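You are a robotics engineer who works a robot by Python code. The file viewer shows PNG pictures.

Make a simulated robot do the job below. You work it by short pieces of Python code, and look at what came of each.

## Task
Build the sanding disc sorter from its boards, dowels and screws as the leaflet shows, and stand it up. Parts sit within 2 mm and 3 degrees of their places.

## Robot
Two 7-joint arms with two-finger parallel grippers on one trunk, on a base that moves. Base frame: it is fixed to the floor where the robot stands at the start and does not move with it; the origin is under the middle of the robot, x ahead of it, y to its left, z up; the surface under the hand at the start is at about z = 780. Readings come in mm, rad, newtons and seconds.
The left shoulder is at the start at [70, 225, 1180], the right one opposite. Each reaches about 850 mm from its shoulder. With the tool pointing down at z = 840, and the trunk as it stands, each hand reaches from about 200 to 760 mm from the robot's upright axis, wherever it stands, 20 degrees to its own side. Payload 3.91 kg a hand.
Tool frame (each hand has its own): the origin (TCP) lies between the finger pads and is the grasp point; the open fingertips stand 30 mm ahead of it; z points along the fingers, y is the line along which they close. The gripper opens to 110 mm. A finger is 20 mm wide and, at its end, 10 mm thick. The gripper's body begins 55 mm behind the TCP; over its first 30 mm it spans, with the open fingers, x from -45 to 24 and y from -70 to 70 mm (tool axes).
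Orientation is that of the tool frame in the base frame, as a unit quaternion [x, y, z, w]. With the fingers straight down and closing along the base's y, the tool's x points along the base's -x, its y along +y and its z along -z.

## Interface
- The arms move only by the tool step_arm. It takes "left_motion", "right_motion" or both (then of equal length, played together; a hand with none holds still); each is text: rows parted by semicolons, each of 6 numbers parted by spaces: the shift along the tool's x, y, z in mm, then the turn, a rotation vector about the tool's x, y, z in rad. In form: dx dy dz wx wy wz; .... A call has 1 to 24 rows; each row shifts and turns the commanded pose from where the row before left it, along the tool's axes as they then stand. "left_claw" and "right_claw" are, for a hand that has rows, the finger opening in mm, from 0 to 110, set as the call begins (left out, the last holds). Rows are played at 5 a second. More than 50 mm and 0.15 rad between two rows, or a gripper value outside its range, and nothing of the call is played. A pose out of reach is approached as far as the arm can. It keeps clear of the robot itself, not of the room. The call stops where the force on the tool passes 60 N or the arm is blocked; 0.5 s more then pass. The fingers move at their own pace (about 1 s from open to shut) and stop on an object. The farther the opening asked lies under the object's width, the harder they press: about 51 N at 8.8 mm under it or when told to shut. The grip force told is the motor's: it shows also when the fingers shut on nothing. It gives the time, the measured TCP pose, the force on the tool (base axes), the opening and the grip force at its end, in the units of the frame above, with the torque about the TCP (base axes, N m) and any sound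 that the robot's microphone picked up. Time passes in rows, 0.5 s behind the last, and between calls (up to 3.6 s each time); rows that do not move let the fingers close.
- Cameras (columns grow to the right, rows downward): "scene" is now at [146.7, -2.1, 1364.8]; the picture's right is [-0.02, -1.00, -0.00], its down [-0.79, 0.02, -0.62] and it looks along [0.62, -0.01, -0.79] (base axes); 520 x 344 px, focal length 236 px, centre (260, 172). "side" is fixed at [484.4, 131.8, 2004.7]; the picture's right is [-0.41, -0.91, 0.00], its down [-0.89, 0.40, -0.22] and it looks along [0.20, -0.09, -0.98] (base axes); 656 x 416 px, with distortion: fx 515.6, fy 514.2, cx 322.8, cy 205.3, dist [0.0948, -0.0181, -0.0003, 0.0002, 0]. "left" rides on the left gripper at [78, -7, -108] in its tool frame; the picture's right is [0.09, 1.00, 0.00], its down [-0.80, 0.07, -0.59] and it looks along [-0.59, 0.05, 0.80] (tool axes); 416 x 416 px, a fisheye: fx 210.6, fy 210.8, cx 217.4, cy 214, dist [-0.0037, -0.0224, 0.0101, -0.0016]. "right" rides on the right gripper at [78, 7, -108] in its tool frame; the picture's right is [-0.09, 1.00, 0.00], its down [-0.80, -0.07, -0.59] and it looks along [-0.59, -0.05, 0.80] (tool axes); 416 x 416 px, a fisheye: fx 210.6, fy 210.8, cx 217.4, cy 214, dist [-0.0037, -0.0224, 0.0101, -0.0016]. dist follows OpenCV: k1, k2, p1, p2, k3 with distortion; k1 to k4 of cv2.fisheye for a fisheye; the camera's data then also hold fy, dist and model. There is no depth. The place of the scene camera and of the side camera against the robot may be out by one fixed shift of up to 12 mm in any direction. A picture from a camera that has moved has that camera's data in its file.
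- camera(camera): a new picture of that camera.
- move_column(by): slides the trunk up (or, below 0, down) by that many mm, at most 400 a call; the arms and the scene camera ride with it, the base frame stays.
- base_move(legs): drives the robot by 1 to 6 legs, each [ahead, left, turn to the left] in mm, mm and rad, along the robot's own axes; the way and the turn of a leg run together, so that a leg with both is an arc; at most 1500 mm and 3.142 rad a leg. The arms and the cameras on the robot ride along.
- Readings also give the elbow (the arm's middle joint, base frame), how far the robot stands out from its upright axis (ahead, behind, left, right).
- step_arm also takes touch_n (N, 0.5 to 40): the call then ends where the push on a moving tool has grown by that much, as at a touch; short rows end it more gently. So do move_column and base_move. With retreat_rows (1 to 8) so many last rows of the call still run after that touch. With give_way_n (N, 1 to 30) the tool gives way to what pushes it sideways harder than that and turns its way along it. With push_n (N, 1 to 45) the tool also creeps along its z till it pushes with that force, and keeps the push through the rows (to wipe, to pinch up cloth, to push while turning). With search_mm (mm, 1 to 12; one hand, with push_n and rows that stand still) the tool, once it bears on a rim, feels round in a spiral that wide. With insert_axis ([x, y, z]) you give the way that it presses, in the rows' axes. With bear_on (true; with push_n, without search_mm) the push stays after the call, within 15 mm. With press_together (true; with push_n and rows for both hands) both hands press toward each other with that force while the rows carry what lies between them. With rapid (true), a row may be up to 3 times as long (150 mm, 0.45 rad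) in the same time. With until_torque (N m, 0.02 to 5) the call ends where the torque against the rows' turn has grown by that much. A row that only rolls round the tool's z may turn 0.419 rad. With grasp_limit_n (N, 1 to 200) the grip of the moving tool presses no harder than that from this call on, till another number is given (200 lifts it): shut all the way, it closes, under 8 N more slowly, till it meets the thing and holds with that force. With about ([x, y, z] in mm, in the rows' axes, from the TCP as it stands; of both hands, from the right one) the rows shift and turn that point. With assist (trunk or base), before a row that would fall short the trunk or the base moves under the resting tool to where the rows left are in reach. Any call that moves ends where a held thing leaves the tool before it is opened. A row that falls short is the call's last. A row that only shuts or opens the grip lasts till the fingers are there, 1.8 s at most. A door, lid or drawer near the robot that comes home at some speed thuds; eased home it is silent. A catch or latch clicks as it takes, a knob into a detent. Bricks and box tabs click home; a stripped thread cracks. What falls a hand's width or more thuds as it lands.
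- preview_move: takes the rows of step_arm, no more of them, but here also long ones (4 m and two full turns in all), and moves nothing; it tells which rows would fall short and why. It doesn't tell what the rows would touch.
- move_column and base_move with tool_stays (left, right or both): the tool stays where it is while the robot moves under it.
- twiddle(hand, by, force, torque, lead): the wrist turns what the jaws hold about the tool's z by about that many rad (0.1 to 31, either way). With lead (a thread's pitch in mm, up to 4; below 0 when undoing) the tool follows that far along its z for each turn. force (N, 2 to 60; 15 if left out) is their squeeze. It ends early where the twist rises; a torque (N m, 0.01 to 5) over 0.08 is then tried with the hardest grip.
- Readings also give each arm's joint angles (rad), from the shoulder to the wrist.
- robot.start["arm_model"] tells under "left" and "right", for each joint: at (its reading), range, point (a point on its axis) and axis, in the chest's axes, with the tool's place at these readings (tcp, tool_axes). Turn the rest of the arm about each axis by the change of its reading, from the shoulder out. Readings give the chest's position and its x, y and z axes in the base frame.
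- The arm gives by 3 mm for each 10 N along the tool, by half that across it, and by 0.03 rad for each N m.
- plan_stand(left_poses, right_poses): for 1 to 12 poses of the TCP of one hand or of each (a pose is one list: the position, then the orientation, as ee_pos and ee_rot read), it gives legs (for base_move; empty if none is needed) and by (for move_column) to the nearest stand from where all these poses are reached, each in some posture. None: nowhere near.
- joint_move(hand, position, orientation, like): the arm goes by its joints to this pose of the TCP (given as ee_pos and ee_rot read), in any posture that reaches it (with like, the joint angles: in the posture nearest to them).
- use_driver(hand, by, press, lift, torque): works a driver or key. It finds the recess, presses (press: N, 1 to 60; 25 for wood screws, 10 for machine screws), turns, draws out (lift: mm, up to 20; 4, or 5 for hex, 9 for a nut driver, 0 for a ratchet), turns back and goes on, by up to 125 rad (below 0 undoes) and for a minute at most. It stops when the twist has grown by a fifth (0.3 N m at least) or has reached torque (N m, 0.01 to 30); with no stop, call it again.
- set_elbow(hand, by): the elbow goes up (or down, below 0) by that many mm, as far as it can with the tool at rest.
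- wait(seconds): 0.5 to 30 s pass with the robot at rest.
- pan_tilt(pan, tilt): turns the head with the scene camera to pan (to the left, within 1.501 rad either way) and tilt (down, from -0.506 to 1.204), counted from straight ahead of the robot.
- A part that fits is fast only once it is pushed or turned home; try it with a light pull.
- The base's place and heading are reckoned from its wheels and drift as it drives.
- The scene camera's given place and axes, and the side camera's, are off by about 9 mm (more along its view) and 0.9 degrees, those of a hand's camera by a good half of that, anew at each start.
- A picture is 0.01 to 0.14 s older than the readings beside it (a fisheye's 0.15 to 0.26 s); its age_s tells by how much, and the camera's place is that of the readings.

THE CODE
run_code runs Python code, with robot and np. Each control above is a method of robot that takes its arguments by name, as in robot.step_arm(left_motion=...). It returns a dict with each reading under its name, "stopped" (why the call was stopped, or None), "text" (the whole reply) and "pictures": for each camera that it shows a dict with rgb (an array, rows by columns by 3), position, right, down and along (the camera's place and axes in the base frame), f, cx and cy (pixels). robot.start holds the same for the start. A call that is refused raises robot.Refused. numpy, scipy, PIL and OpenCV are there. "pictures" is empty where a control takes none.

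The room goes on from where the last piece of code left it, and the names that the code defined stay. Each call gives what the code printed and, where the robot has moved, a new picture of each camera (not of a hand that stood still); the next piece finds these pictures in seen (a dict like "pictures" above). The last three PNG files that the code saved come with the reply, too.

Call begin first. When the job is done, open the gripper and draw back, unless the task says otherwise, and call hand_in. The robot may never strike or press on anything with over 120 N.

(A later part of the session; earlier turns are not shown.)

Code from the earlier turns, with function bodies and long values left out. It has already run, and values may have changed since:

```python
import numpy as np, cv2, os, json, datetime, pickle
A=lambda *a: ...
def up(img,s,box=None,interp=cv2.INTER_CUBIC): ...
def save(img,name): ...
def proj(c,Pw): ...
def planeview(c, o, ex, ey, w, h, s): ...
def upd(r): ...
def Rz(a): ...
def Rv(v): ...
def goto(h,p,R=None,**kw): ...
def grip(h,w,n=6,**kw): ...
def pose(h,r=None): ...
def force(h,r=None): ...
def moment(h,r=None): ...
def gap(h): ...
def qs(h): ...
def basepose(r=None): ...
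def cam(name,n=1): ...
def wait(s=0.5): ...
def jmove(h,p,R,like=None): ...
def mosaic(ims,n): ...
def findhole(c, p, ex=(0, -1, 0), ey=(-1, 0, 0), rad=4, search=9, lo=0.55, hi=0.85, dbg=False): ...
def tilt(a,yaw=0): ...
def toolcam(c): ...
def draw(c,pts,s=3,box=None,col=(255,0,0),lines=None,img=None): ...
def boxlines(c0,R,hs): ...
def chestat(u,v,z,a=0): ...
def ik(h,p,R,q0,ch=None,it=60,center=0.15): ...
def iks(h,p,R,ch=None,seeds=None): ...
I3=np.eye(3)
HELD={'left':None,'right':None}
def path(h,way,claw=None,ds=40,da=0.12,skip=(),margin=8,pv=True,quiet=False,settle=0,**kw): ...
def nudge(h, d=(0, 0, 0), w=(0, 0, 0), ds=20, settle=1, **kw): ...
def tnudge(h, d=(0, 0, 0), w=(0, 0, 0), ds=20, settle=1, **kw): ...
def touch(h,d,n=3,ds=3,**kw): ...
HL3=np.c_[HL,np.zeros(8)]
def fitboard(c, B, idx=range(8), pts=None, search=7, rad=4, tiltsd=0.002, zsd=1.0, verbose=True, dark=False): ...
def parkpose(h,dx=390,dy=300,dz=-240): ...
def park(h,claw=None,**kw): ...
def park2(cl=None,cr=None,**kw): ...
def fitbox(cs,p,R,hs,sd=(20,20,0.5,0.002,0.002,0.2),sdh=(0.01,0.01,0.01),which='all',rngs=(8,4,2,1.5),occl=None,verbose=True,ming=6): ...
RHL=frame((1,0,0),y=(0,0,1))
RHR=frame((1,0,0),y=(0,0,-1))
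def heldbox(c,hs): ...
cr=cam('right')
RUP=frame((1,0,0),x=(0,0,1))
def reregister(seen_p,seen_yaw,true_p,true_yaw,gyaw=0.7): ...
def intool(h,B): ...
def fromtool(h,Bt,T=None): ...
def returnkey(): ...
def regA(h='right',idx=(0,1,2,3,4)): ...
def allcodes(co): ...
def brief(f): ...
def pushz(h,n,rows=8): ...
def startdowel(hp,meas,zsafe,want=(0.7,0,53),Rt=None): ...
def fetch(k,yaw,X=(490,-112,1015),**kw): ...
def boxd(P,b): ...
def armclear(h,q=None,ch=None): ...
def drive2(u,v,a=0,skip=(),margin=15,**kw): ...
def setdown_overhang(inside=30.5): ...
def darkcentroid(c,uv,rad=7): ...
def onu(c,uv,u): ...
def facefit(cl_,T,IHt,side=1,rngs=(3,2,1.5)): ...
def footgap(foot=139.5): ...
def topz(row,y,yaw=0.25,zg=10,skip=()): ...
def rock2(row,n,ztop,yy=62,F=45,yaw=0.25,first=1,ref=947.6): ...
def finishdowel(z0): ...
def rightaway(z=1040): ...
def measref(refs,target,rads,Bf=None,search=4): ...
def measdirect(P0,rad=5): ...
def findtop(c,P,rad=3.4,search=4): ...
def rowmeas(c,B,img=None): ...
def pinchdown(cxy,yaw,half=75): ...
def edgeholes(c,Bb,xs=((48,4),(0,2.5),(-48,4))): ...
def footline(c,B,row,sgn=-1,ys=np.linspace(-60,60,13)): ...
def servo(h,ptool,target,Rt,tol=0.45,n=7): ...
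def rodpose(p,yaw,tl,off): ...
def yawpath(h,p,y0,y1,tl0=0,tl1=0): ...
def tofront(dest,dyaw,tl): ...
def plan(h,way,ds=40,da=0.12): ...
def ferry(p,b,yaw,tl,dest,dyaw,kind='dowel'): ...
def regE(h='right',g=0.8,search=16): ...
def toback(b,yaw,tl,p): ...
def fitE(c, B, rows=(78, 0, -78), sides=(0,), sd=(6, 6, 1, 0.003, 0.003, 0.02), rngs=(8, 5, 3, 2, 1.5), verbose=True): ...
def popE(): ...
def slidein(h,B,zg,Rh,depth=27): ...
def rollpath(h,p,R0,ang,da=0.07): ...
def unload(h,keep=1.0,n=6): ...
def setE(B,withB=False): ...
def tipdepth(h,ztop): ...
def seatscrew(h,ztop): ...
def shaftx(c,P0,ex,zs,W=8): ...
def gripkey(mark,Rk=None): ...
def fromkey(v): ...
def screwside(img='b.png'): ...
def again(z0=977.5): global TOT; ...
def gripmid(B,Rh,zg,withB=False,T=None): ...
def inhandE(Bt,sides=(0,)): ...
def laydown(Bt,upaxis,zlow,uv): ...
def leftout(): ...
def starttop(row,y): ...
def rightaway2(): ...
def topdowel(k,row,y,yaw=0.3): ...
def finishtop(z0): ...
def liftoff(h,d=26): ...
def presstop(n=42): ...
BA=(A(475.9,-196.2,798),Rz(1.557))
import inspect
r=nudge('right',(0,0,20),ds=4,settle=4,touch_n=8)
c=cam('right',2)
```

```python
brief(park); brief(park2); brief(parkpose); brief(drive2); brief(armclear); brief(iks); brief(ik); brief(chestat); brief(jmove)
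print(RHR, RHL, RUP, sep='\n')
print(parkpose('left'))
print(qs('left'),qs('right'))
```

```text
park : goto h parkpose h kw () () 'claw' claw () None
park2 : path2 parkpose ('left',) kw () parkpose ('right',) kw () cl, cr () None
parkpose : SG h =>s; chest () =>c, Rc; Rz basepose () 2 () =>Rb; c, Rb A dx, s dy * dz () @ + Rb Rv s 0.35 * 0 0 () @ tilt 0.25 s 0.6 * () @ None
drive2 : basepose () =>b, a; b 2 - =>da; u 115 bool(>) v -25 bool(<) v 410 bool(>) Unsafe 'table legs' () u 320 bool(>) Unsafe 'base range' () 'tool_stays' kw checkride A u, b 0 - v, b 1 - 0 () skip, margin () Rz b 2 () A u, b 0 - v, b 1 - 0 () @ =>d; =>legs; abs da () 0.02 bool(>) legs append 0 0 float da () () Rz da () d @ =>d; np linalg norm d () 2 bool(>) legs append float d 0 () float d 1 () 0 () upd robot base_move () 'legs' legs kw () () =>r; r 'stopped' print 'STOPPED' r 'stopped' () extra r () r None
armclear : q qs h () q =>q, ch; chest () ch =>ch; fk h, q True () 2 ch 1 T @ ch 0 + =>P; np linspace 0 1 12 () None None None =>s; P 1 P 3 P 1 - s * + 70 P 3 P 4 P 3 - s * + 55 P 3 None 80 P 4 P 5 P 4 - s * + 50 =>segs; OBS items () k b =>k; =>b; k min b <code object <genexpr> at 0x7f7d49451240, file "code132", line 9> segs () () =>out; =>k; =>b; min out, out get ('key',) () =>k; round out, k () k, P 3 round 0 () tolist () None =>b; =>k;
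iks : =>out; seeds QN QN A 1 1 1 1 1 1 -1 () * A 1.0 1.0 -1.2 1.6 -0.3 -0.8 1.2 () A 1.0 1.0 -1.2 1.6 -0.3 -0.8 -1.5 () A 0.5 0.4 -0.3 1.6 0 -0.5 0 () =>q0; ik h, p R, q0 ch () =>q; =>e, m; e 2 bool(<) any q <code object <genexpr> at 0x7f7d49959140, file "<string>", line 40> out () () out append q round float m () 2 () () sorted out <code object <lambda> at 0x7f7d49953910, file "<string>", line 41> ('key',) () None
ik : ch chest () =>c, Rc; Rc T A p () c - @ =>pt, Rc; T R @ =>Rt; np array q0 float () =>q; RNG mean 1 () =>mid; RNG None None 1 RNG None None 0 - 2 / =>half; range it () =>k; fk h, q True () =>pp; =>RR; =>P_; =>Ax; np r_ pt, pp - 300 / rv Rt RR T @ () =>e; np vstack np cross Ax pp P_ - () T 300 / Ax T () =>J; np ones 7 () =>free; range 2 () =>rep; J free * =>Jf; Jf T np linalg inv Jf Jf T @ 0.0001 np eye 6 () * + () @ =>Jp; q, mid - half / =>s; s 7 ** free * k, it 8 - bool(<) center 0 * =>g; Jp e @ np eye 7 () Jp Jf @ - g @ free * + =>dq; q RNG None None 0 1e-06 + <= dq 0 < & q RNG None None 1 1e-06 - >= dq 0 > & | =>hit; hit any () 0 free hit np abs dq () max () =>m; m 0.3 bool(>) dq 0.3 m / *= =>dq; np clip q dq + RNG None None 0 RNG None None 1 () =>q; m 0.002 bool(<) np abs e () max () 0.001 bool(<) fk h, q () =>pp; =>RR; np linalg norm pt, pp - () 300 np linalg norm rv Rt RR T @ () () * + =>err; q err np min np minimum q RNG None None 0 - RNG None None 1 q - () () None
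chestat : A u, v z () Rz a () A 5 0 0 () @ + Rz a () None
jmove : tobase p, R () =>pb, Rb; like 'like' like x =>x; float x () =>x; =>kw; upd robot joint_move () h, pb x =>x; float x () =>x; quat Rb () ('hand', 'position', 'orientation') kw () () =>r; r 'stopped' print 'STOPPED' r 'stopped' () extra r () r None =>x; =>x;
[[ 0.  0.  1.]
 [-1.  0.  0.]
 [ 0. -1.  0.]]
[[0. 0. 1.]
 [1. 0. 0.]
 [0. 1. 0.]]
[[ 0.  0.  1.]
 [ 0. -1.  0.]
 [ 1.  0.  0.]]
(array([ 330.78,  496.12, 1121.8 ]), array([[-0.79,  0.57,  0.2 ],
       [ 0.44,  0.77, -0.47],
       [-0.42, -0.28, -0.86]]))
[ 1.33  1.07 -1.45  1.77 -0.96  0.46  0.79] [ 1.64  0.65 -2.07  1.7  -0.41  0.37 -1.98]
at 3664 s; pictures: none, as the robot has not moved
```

```python
park('left')
goto('right',(400,150,1100))
drive2(-150,199,0)
print(pose('right')[0],basepose())
p=pose('right')[0]
goto('right',(330,60,1110),tilt(0,3*np.pi/2))
print(qs('right'),force('right'))
w=yawpath('right',(330,20,1110),3*np.pi/2,np.pi/2)
path('right',w)
print(pose('right'),qs('right'),force('right'),gap('right'))
```

```text
>> stops so far: 2, the hardest at 79 N
[ 314.   149.8 1101.5] [-147.82  202.44   -0.01]
[ 2.1   0.48 -2.23  1.8  -1.07  0.37 -1.9 ] [ 0.01 -0.41 -2.7 ]
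(array([ 328.82,   19.84, 1108.9 ]), array([[ 0., -1., -0.],
       [-1., -0., -0.],
       [ 0.,  0., -1.]])) [ 1.98  0.65 -2.07  1.8  -1.26  0.26  1.1 ] [ 0.15 -0.17 -3.9 ] 17.7
at 3677 s; pictures: scene, right, left, side
```

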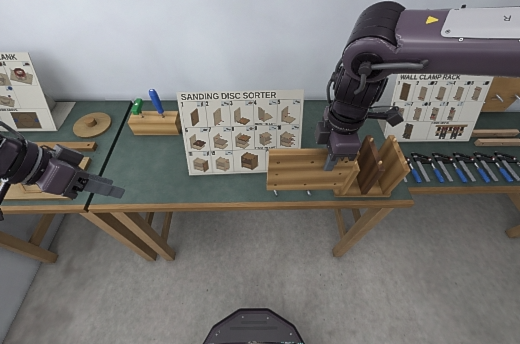

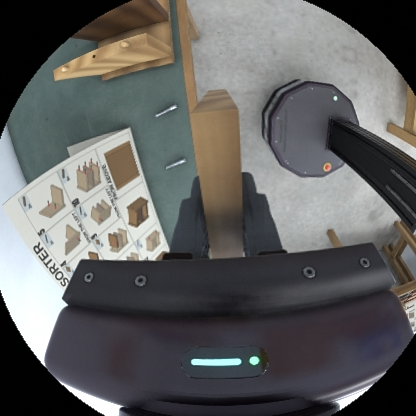

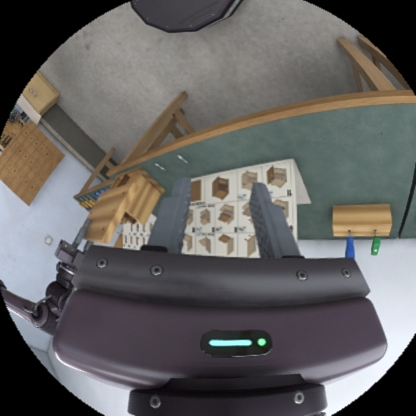

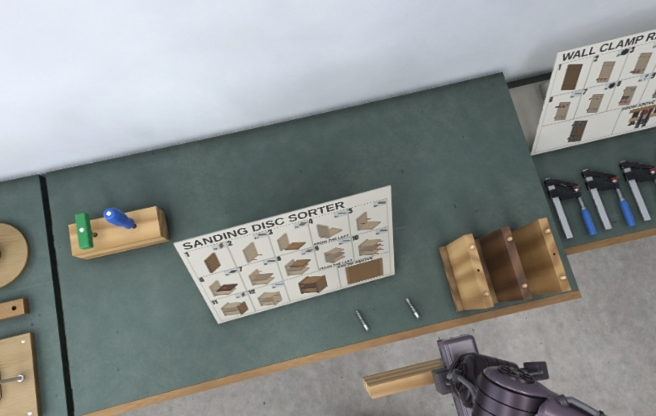

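```python
brief(fitboard); brief(findhole); brief(fitbox); brief(fitE); brief(setE); brief(findtop)
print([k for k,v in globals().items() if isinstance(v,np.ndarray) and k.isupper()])
print(BA)
```

```text
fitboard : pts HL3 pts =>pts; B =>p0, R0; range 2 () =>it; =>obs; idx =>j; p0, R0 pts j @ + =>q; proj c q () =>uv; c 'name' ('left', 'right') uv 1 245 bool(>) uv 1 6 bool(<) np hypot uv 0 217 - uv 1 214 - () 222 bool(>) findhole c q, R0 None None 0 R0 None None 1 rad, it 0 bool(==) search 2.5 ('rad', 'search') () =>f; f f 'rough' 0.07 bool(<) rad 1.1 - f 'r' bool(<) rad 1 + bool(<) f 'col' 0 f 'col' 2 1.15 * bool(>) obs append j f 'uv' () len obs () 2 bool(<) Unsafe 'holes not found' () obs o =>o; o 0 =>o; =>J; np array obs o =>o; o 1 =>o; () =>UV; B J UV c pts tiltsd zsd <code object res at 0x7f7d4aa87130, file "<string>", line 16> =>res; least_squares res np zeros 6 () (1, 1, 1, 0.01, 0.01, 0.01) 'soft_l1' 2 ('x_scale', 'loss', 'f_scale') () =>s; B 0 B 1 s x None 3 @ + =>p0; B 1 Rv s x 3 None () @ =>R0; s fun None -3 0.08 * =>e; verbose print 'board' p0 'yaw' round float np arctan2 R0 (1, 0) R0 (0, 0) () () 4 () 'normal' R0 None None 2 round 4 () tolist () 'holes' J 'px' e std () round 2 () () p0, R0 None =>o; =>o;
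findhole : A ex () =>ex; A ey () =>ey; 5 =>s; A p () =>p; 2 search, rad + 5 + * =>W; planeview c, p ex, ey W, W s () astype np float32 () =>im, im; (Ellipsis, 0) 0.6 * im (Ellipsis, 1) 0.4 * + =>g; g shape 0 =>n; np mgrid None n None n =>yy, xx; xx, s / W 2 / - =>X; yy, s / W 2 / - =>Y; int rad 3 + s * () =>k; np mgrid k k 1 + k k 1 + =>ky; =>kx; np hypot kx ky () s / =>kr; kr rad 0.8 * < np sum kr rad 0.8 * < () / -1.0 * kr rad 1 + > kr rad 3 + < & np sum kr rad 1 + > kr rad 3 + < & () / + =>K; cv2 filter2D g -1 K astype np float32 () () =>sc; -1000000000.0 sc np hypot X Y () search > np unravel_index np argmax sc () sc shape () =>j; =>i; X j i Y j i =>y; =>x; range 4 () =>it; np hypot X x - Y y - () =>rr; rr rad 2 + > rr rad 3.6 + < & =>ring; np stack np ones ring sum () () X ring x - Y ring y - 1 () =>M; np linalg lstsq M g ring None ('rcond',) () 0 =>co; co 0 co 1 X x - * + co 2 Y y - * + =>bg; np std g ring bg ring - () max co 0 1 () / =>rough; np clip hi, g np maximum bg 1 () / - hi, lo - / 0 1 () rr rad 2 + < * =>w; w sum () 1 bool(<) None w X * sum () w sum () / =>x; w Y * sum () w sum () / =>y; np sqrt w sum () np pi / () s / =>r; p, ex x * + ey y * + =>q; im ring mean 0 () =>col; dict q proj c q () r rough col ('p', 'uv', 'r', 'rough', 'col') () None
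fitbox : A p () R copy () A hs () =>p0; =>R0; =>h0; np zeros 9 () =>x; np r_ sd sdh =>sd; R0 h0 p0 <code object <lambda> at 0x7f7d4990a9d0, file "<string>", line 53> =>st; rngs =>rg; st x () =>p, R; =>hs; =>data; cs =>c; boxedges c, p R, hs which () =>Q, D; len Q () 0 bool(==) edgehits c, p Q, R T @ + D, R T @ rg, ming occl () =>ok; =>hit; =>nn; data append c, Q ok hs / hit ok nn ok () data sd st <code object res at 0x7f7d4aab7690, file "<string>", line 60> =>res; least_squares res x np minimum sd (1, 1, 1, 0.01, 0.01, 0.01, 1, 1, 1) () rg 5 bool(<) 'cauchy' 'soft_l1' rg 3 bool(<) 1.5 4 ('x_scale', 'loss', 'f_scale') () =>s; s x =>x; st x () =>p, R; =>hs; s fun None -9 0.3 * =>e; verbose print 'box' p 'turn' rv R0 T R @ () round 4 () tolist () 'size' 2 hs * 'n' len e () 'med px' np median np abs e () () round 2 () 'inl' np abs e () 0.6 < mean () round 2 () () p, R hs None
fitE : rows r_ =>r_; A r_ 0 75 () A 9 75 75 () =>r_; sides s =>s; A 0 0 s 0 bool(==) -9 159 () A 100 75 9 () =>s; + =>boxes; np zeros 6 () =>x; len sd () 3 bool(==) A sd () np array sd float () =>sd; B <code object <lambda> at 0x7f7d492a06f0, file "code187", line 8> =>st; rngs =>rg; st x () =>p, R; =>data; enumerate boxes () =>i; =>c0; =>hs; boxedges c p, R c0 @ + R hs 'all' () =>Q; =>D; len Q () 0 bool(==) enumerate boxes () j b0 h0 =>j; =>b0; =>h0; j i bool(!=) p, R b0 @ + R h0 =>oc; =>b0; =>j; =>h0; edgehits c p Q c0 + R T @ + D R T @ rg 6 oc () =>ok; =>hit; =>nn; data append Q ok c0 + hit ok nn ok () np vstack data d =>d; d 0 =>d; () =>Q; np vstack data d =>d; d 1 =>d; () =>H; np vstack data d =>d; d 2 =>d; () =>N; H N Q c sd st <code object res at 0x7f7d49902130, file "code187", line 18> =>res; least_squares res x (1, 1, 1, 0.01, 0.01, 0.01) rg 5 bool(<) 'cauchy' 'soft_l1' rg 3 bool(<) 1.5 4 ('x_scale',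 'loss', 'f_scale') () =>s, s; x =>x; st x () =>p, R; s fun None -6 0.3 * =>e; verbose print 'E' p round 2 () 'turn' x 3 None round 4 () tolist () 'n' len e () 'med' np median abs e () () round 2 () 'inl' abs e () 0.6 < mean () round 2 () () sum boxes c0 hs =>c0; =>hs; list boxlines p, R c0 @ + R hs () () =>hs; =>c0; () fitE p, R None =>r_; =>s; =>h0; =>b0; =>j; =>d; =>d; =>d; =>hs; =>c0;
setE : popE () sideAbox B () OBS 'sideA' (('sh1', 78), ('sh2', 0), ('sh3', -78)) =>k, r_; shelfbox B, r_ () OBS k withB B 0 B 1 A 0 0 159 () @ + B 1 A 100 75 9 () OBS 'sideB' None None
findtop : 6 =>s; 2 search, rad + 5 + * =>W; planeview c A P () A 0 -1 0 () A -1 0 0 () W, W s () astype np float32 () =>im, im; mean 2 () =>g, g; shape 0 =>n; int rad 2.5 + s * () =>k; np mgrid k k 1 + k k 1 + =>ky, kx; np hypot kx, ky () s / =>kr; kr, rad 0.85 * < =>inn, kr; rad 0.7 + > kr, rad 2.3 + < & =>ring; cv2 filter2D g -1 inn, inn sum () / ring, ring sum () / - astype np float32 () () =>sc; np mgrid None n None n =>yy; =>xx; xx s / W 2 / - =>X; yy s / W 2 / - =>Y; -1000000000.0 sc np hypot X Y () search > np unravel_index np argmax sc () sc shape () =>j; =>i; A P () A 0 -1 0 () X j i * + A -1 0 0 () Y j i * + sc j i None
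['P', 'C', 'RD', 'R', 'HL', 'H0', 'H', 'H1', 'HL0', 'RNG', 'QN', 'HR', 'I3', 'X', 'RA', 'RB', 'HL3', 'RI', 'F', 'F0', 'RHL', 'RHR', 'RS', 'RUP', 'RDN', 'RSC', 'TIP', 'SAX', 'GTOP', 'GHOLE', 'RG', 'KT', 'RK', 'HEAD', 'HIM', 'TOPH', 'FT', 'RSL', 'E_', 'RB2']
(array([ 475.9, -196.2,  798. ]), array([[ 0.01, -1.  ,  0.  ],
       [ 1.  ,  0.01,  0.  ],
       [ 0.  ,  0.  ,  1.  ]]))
at 3677 s; pictures: none, as the robot has not moved
```

```python
w=[(A((380,40,1090)),tilt(0.7,0)@I3 if False else Rv((0,-0.7,0))@tilt(0,np.pi/2)),(A((420,60,1060)),RHR)]
print(np.round(w[0][1],2))
path('right',w)
print(pose('right'),qs('right'),force('right'),moment('right'),gap('right'),armclear('right'))
```

```text
[[-0.   -0.76  0.64]
 [-1.    0.    0.  ]
 [-0.   -0.64 -0.76]]
(array([ 418.59,   59.28, 1060.2 ]), array([[-0.  , -0.01,  1.  ],
       [-1.  , -0.  , -0.  ],
       [ 0.  , -1.  , -0.01]])) [ 1.1   0.57 -2.2   1.66  1.46 -0.85 -0.73] [ 0.3  0.4 -3.5] [-0.15  0.17  0.01] 17.7 (216, 'sh1', [143.0, -175.0, 1234.0])
at 3681 s; pictures: scene, right, side
```

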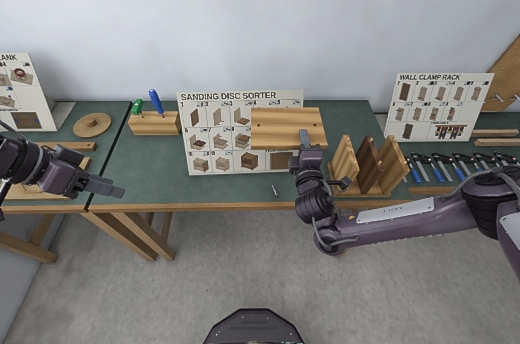

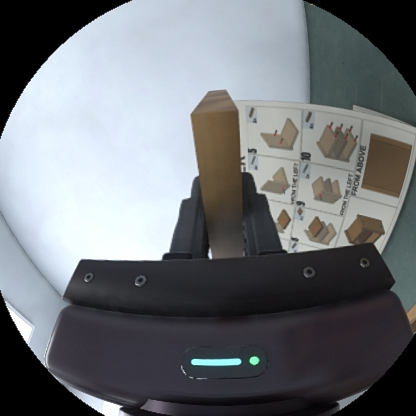

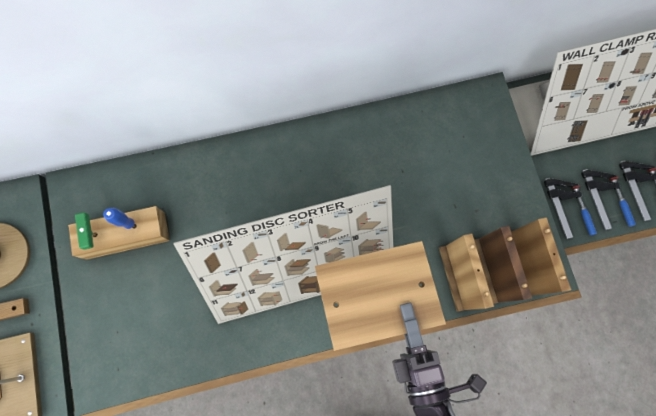

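```python
drive2(-148,-95,0)
print(basepose(),pose('right')[0],pose('left')[0],force('right'))
c=cam('right',3); 
Bn=fitE(c,BA,sd=(15,15,1,0.003,0.003,0.03),rngs=(14,10,8,5,3,2,1.5))
im=draw(c,fitE.lines) if False else None
brief(draw); brief(boxlines); brief(inhandE); brief(intool); brief(fromtool)
```

```text
>> stops so far: 2, the hardest at 79 N
[-152.43  -98.09   -0.02] [ 417.27 -240.42 1059.2 ] [ 248.    195.19 1123.8 ] [ 0.35  0.62 -3.4 ]
E [ 476.41 -203.89  796.9 ] turn [0.0008, -0.001, -0.0031] n 143 med 0.2 inl 0.9
draw : box 0 0 c 'rgb' shape 1 c 'rgb' shape 0 =>box; box b =>b; int b () =>b; =>box; max box 0 0 () box 0 max box 1 0 () box 1 img up c 'rgb' s box () img =>im; box c s <code object <lambda> at 0x7f7d4990a310, file "<string>", line 25> =>f; pts pts =>p; f A p () () =>x, y; cv2 drawMarker im int round x () () int round y () () col cv2 MARKER_CROSS 9 1 () lines =>a, b; f A a () np linspace 0 1 12 () None None None A b () A a () - * + () =>q; cv2 polylines im, q 16 * round () astype np int32 () False col 1 cv2 LINE_AA 4 () im None =>b;
boxlines : np array (-1, 1) x y z =>x; (-1, 1) =>y; (-1, 1) =>z, x; y, z =>z; =>y; =>x; float () =>V; A c0 () V A hs () * R T @ + =>W; range 8 () i j =>i; range i 1 + 8 () =>j; np abs V, i V, j - () sum () 2 bool(==) W, i W, j =>j; =>i; None =>z; =>y; =>x; =>j; =>i;
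inhandE : toolcam cam 'left' 3 () () =>tc; fitE tc, Bt sides (2, 2, 2, 0.03, 0.03, 0.01) (5, 3, 2, 1.5) ('sides', 'sd', 'rngs') () None
intool : pose h () =>p, R; R T B 0 p - @ R T B 1 @ None
fromtool : T pose h () =>p, R; p, R Bt 0 @ + R, Bt 1 @ None
at 3683 s; pictures: scene, right, left, side
```

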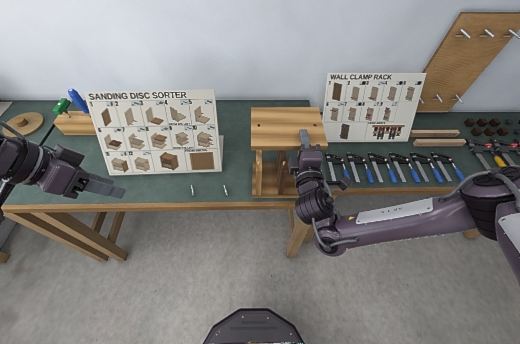

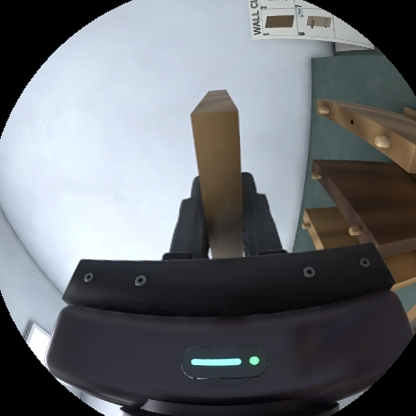

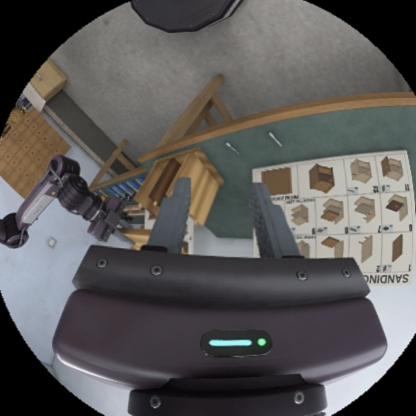

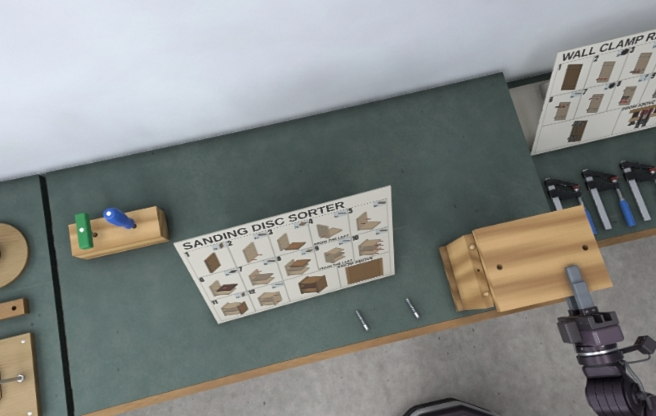

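```python
brief(reregister)
def yawof(R): return float(np.arctan2(R[1,0],R[0,0]))
save(draw(c,lines=fitE.lines,s=2),'r.png')
print(yawof(Bn[1]),yawof(BA[1]))
print(HL3)
import inspect; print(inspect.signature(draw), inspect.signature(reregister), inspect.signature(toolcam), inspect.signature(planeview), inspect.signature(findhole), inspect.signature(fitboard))
```

```text
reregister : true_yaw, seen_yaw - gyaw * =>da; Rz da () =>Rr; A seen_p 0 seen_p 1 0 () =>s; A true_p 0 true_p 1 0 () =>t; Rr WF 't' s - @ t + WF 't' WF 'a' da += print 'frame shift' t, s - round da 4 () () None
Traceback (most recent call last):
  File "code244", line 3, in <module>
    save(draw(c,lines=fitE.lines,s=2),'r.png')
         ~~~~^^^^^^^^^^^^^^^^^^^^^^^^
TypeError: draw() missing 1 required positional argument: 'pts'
at 3683 s; pictures: none, as the robot has not moved
```

```python
def yawof(R): return float(np.arctan2(R[1,0],R[0,0]))
import inspect; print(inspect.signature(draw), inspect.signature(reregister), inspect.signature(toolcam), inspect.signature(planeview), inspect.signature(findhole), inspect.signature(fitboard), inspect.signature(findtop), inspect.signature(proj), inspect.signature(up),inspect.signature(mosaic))
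save(draw(c,[],lines=fitE.lines,s=2),'r.png')
print(yawof(Bn[1]),yawof(BA[1]))
print(HL3)
```

```text
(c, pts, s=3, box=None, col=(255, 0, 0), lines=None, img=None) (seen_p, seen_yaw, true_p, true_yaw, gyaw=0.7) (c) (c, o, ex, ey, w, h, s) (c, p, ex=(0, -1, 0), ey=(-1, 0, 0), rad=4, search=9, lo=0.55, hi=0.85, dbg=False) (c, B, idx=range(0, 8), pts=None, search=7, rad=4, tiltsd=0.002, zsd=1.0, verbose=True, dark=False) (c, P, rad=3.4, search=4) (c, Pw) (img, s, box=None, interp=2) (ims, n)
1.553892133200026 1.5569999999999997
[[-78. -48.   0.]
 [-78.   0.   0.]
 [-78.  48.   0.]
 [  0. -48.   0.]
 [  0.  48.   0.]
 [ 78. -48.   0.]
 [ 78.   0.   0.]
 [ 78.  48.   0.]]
at 3683 s; pictures: r.png
```

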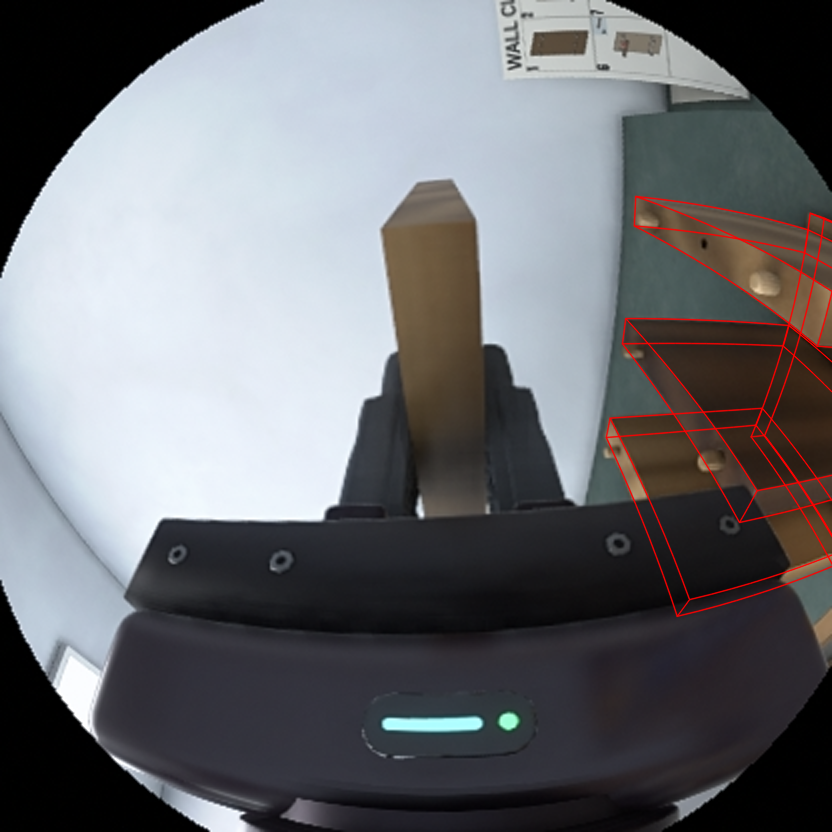

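```python
reregister(Bn[0],yawof(Bn[1]),BA[0],yawof(BA[1]),0.5)
def inhandB(n=4,B0=None,show_=False):
    c=cam('right',n); tc=toolcam(c)
    p0,R0=B0 if B0 is not None else (A((-39,0,55)),I3)
    p,R,hs=fitbox([tc],p0,R0,(100,9,75),sd=(3,1,3,0.01,0.02,0.01),rngs=(6,4,2,1.5))
    return (p,R),c,tc
BH,c,tc=inhandB()
print(BH)
save(draw(tc,[],lines=list(boxlines(BH[0],BH[1],(100,9,75))),s=5,box=(150,70,300,270)),'h.png')
p,R=pose('right')
goto('right',(BA[0][0]-55,BA[0][1]-39,1000),Rz(yawof(BA[1])-np.pi/2)@RHR)
touch('right',(0,0,-22),3)
c=cam('right',4); Bn=fitE(c,BA)
save(draw(c,[],lines=fitE.lines,s=3,box=(150,40,416,330)),'r.png')
print(pose('right'))
```

```text
frame shift [-0.51  7.69  0.  ] 0.0016
box [-39.96   0.02  55.36] turn [0.0018, -0.0002, 0.0013] size [200.  18. 150.] n 50 med px 0.03 inl 1.0
(array([-39.96,   0.02,  55.36]), array([[ 1., -0., -0.],
       [ 0.,  1., -0.],
       [ 0.,  0.,  1.]]))
E [ 476.85 -194.25  797.3 ] turn [-0.0001, -0.0009, 0.0] n 126 med 0.19 inl 0.76
(array([ 421.86, -235.55,  980.4 ]), array([[-0.01,  0.  ,  1.  ],
       [-1.  , -0.  , -0.01],
       [ 0.  , -1.  ,  0.  ]]))
at 3687 s; pictures: scene, right, side, h.png, r.png
```

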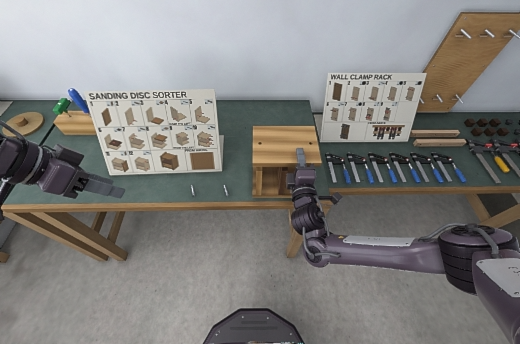

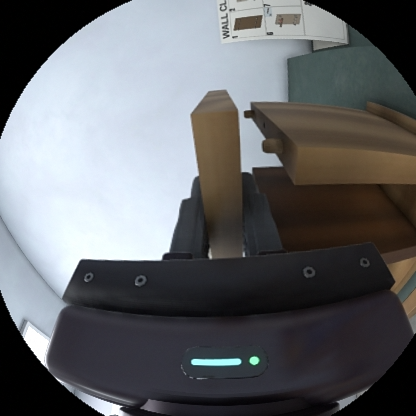

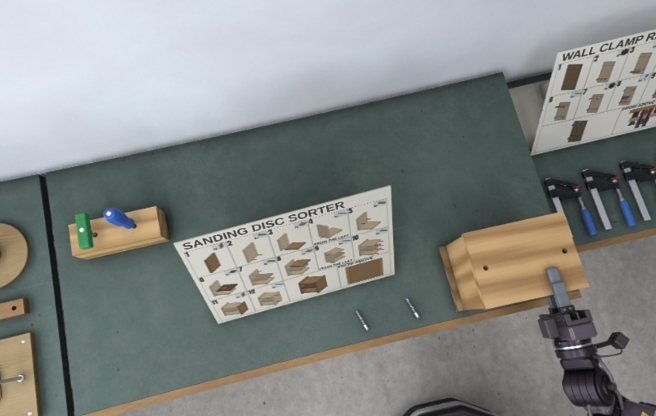

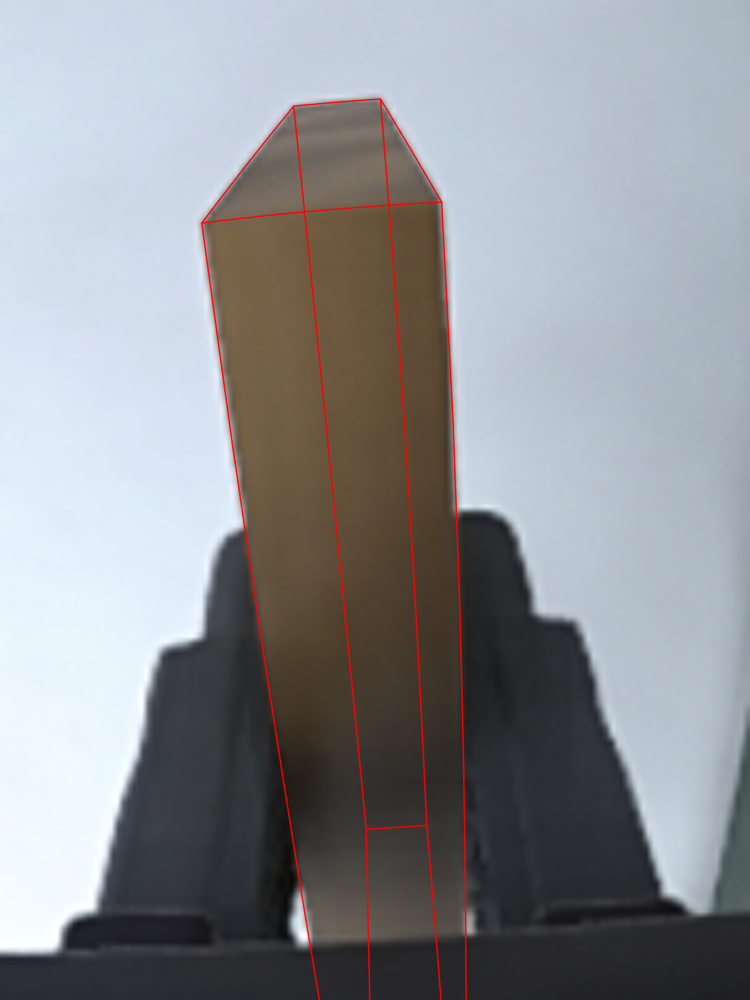

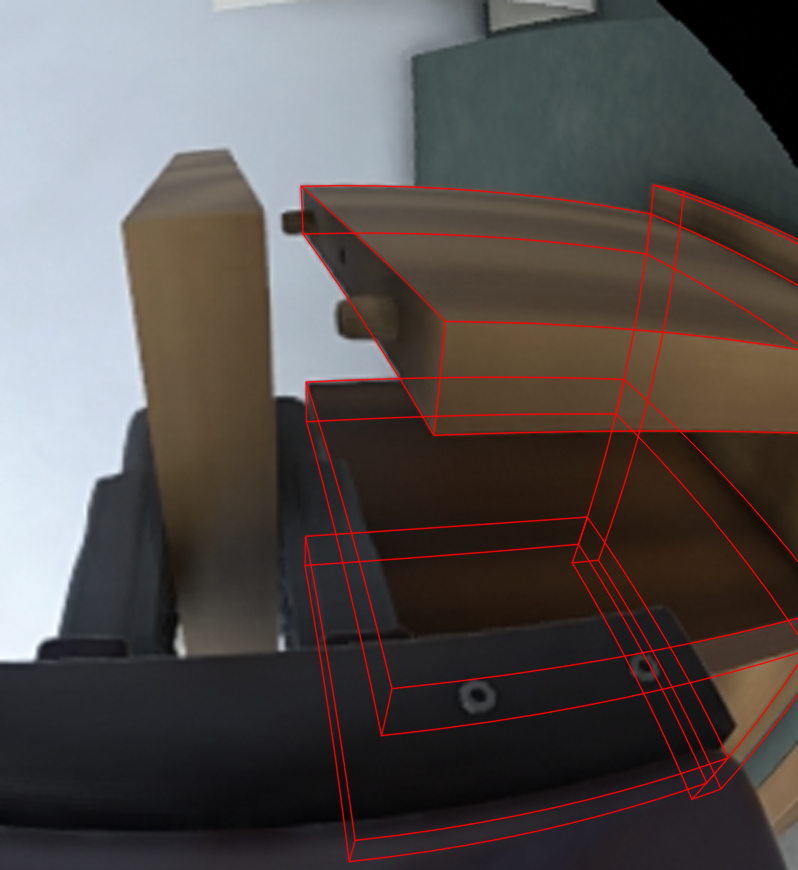

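```python
HELD['right']=heldbox(BH[0],(100,9,75))
Rl=Rv((-0.6,0,0))@tilt(0,-np.pi/2)
print(np.round(Rl,2), qs('left'))
print(iks('left',A((470,-20,1010)),Rl))
goto('left',(380,120,1110),tilt(0,-0.6),claw=0)
path('left',[(A((450,40,1060)),Rv((-0.3,0,0))@tilt(0,-1.2)),(A((470,-20,1005)),Rl)])
print(pose('left'),qs('left'))
cl=cam('left',4)
BL=fitE(cl,BA,sd=(6,6,2,0.003,0.003,0.02))
Bw=fromtool('right',BH); print(Bw)
pb,Rb_,hs=fitbox([cl],Bw[0],Bw[1],(100,9,75),sd=(4,2,4,0.005,0.02,0.005),rngs=(6,4,2,1.5))
save(draw(cl,[],lines=list(fitE.lines)+list(boxlines(pb,Rb_,(100,9,75))),s=3,box=(60,30,380,290)),'l.png')
```

```text
[[-0.    1.    0.  ]
 [ 0.83  0.   -0.56]
 [-0.56 -0.   -0.83]] [ 1.26  1.65 -1.29  2.16 -1.09  0.3   1.59]
[(array([ 1.43,  0.39, -1.78,  0.93, -0.92,  0.54,  0.68]), 0.55), (array([ 1.29,  0.36, -1.42,  0.8 , -1.18,  0.33,  0.43]), 0.29)]
(array([ 468.41,  -19.65, 1005.3 ]), array([[-0.  ,  1.  , -0.  ],
       [ 0.82, -0.  , -0.57],
       [-0.57, -0.  , -0.82]])) [ 1.5   0.43 -1.94  1.03 -0.76  0.6   0.83]
E [ 476.5  -195.58  798.57] turn [-0.0014, 0.0052, -0.0065] n 136 med 0.13 inl 0.89
(array([ 477.55, -197.16,  979.59]), array([[-0.01,  0.01,  1.  ],
       [-1.  , -0.  , -0.01],
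       [ 0.  , -1.  ,  0.01]]))
box [ 476.5  -197.65  978.74] turn [-0.0027, 0.0053, 0.0046] size [200.  18. 150.] n 56 med px 0.1 inl 0.96
at 3692 s; pictures: scene, left, side, l.png
```

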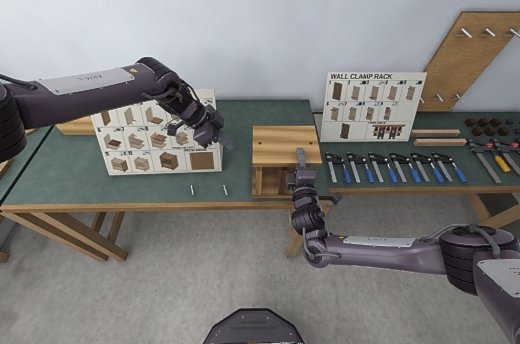

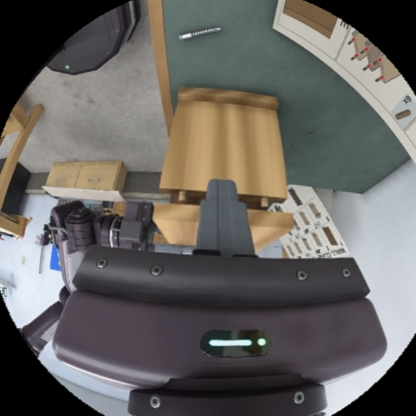

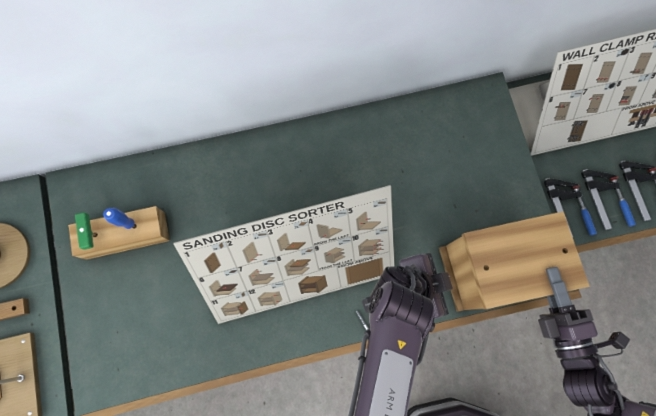

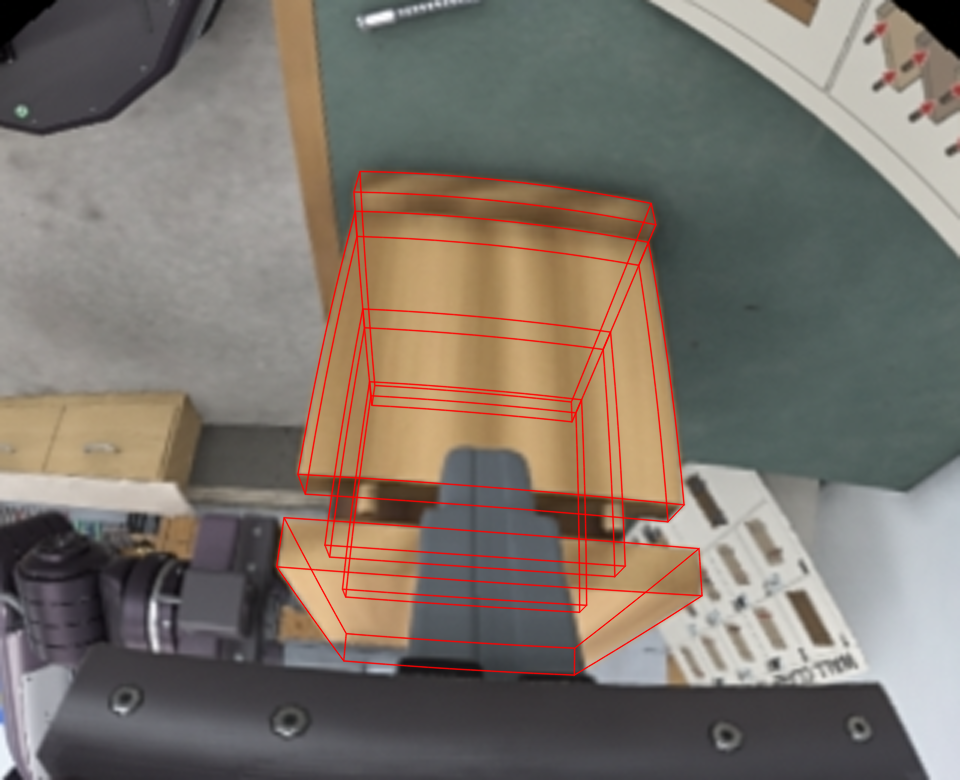

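```python
def relBE(E,Bp,BR,label=''):
    # hole mouths of B (tool-like axes: x=-E.x , y=down, z=-E.y)
    out=[]
    for ex,ey in ((78,48),(78,-48),(-78,48),(-78,-48)):
        q=Bp+BR@A((-ex,9,-ey))
        d=q-(E[0]+E[1]@A((ex,ey,150)))
        out.append(d)
    out=np.array(out)
    print(label,'+v front,+v back,-v front,-v back (du,dv,dz):',np.round(out,2).tolist())
    return out
def lookboth(n=4,pics=True):
    global cl,cr,BL,BR_,oL,oR
    cl=cam('left',n); cr=cam('right',n)
    Bw=fromtool('right',BH)
    BL=fitE(cl,BA,sd=(6,6,2,0.005,0.005,0.02),verbose=False); ll=list(fitE.lines)
    pb,Rb_,hs=fitbox([cl],Bw[0],Bw[1],(100,9,75),sd=(4,2,4,0.005,0.02,0.005),rngs=(4,2,1.5),verbose=False)
    oL=relBE(BL,pb,Rb_,'left ')
    BR_=fitE(cr,BA,sd=(6,6,2,0.005,0.005,0.02),verbose=False); lr=list(fitE.lines)
    oR=relBE(BR_,Bw[0],Bw[1],'right')
    print('E left',np.round(BL[0],2),round(yawof(BL[1]),4),'E right',np.round(BR_[0],2),round(yawof(BR_[1]),4))
    if pics:
        save(draw(cl,[],lines=ll+list(boxlines(pb,Rb_,(100,9,75))),s=4,box=(120,150,330,270)),'l.png')
        save(up(cr['rgb'],5,(170,70,330,230)),'r.png')
lookboth()
```

```text
left  +v front,+v back,-v front,-v back (du,dv,dz): [[0.02, -3.06, 21.7], [0.03, -2.78, 21.89], [0.48, -3.07, 20.49], [0.48, -2.79, 20.68]]
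right +v front,+v back,-v front,-v back (du,dv,dz): [[0.87, -3.53, 22.54], [0.88, -3.29, 22.78], [1.26, -3.53, 22.83], [1.26, -3.3, 23.07]]
E left [ 476.54 -195.59  798.6 ] 1.5507 E right [ 477.11 -193.81  797.79] 1.556
at 3692 s; pictures: l.png, r.png
```

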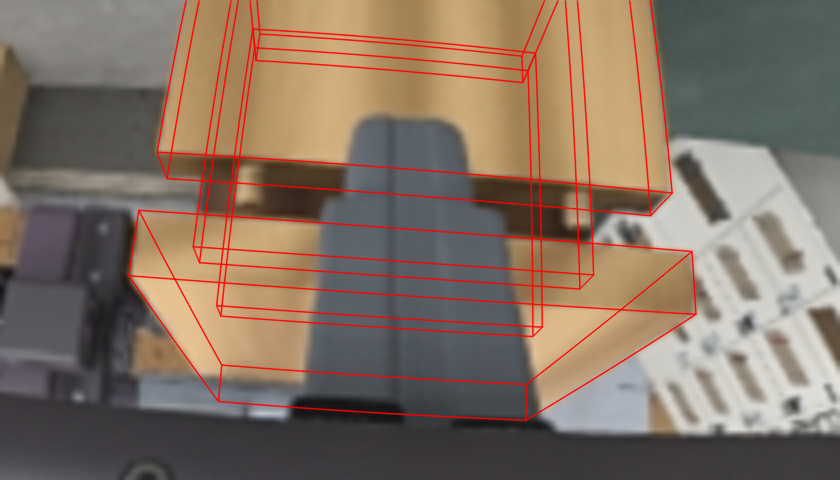

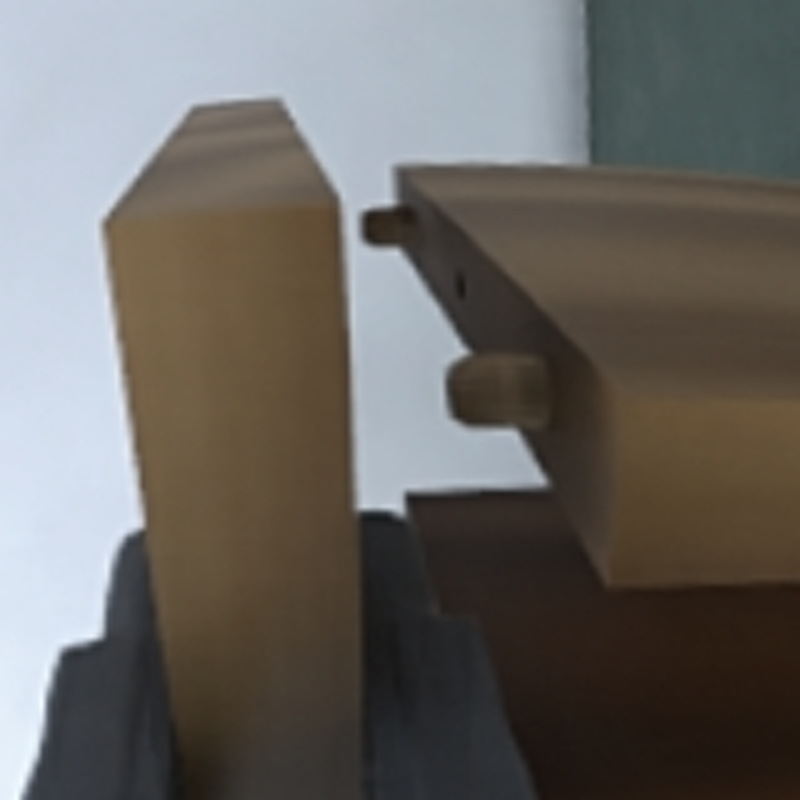

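```python
p,R=pose('right')
tgt=p+R@BH[0]+A((-0.65,3.25,-8.5))
Rt=Rz(yawof(BA[1])-np.pi/2-0.002)@RHR@BH[1].T
servo('right',BH[0],tgt,Rt)
lookboth()
print(force('right'))
```

```text
[-0.65  3.25 -8.5 ] [0.0022, 0.0063, -0.0035]
   [-1.   -0.12  0.79] [-0.0016, -0.0032, 0.0036]
   [ 0.41 -1.55  0.81] [0.0023, -0.0027, -0.0083]
   [ 0.47 -0.25 -0.22] [-0.0005, -0.0041, 0.0047]
   [ 0.13 -0.37 -0.81] [-0.004, 0.0075, 0.0027]
   [-1.19  2.01 -0.75] [-0.0021, 0.0007, 0.0036]
   [ 1.53 -1.18  1.03] [0.0049, 0.0006, -0.0074]
left  +v front,+v back,-v front,-v back (du,dv,dz): [[-0.36, 0.21, 13.9], [-0.37, -0.01, 13.97], [-0.72, 0.21, 12.2], [-0.72, -0.0, 12.28]]
right +v front,+v back,-v front,-v back (du,dv,dz): [[0.24, -0.08, 14.91], [0.23, -0.52, 14.92], [-0.47, -0.07, 14.65], [-0.48, -0.5, 14.66]]
E left [ 476.3  -195.91  797.85] 1.5504 E right [ 477.02 -194.66  797.47] 1.556
[ 0.05 -0.19 -3.4 ]
at 3698 s; pictures: scene, right, side, l.png, r.png
```

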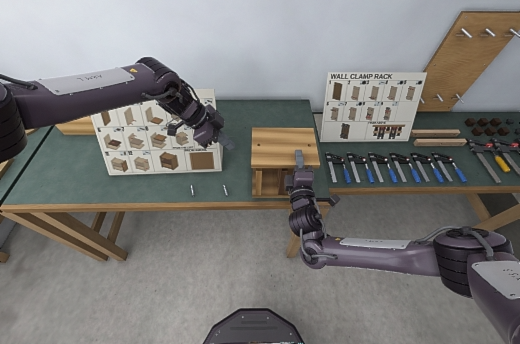

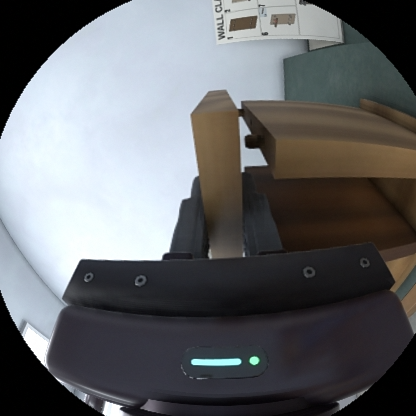

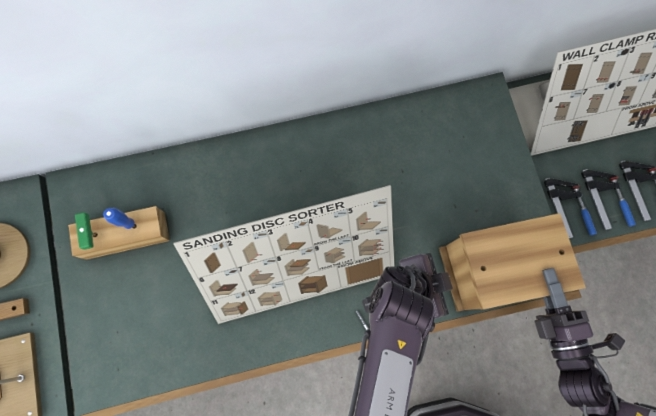

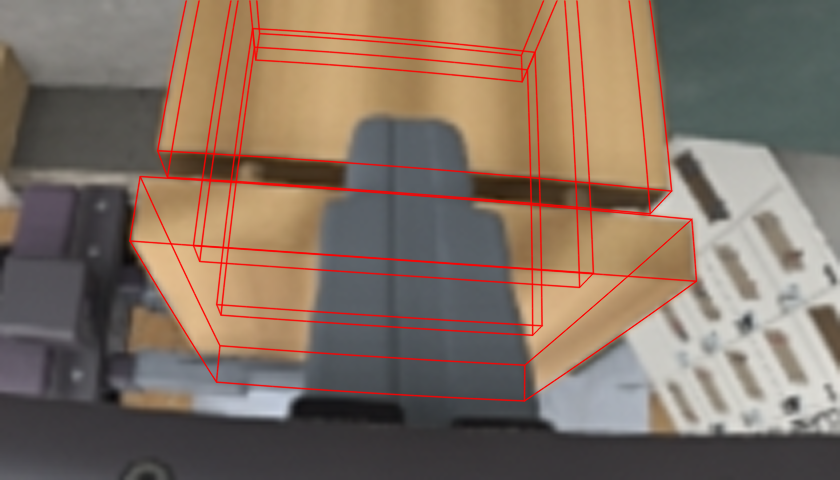

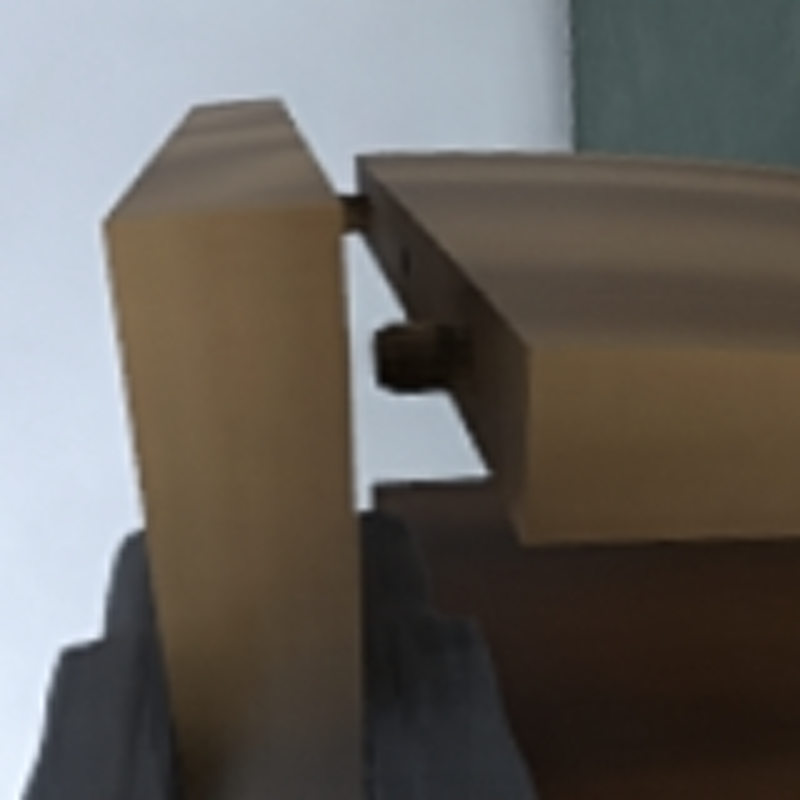

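```python
p0=pose('right')[0]
t=touch('right',(0,0,-13),7,ds=0.8)
wait(0.5)
print(t,pose('right')[0]-p0,force('right'),moment('right'))
BH2,c,tc=inhandB(B0=BH)
BH=BH2
lookboth()
```

```text
True [-0.44  0.81 -8.5 ] [0.  0.  0.3] [0.1  0.14 0.01]
box [-40.07   0.05  55.24] turn [0.0002, -0.0001, -0.0005] size [200.  18. 150.] n 49 med px 0.05 inl 1.0
left  +v front,+v back,-v front,-v back (du,dv,dz): [[-0.44, -0.78, 5.57], [-0.44, -0.26, 6.19], [0.4, -0.8, 5.39], [0.41, -0.28, 6.02]]
right +v front,+v back,-v front,-v back (du,dv,dz): [[-0.08, -0.02, 7.37], [-0.08, -0.02, 7.89], [-0.08, -0.02, 6.84], [-0.08, -0.02, 7.36]]
E left [ 476.56 -194.63  798.39] 1.5464 E right [ 476.81 -193.74  796.9 ] 1.5535
at 3701 s; pictures: scene, right, side, l.png, r.png
```

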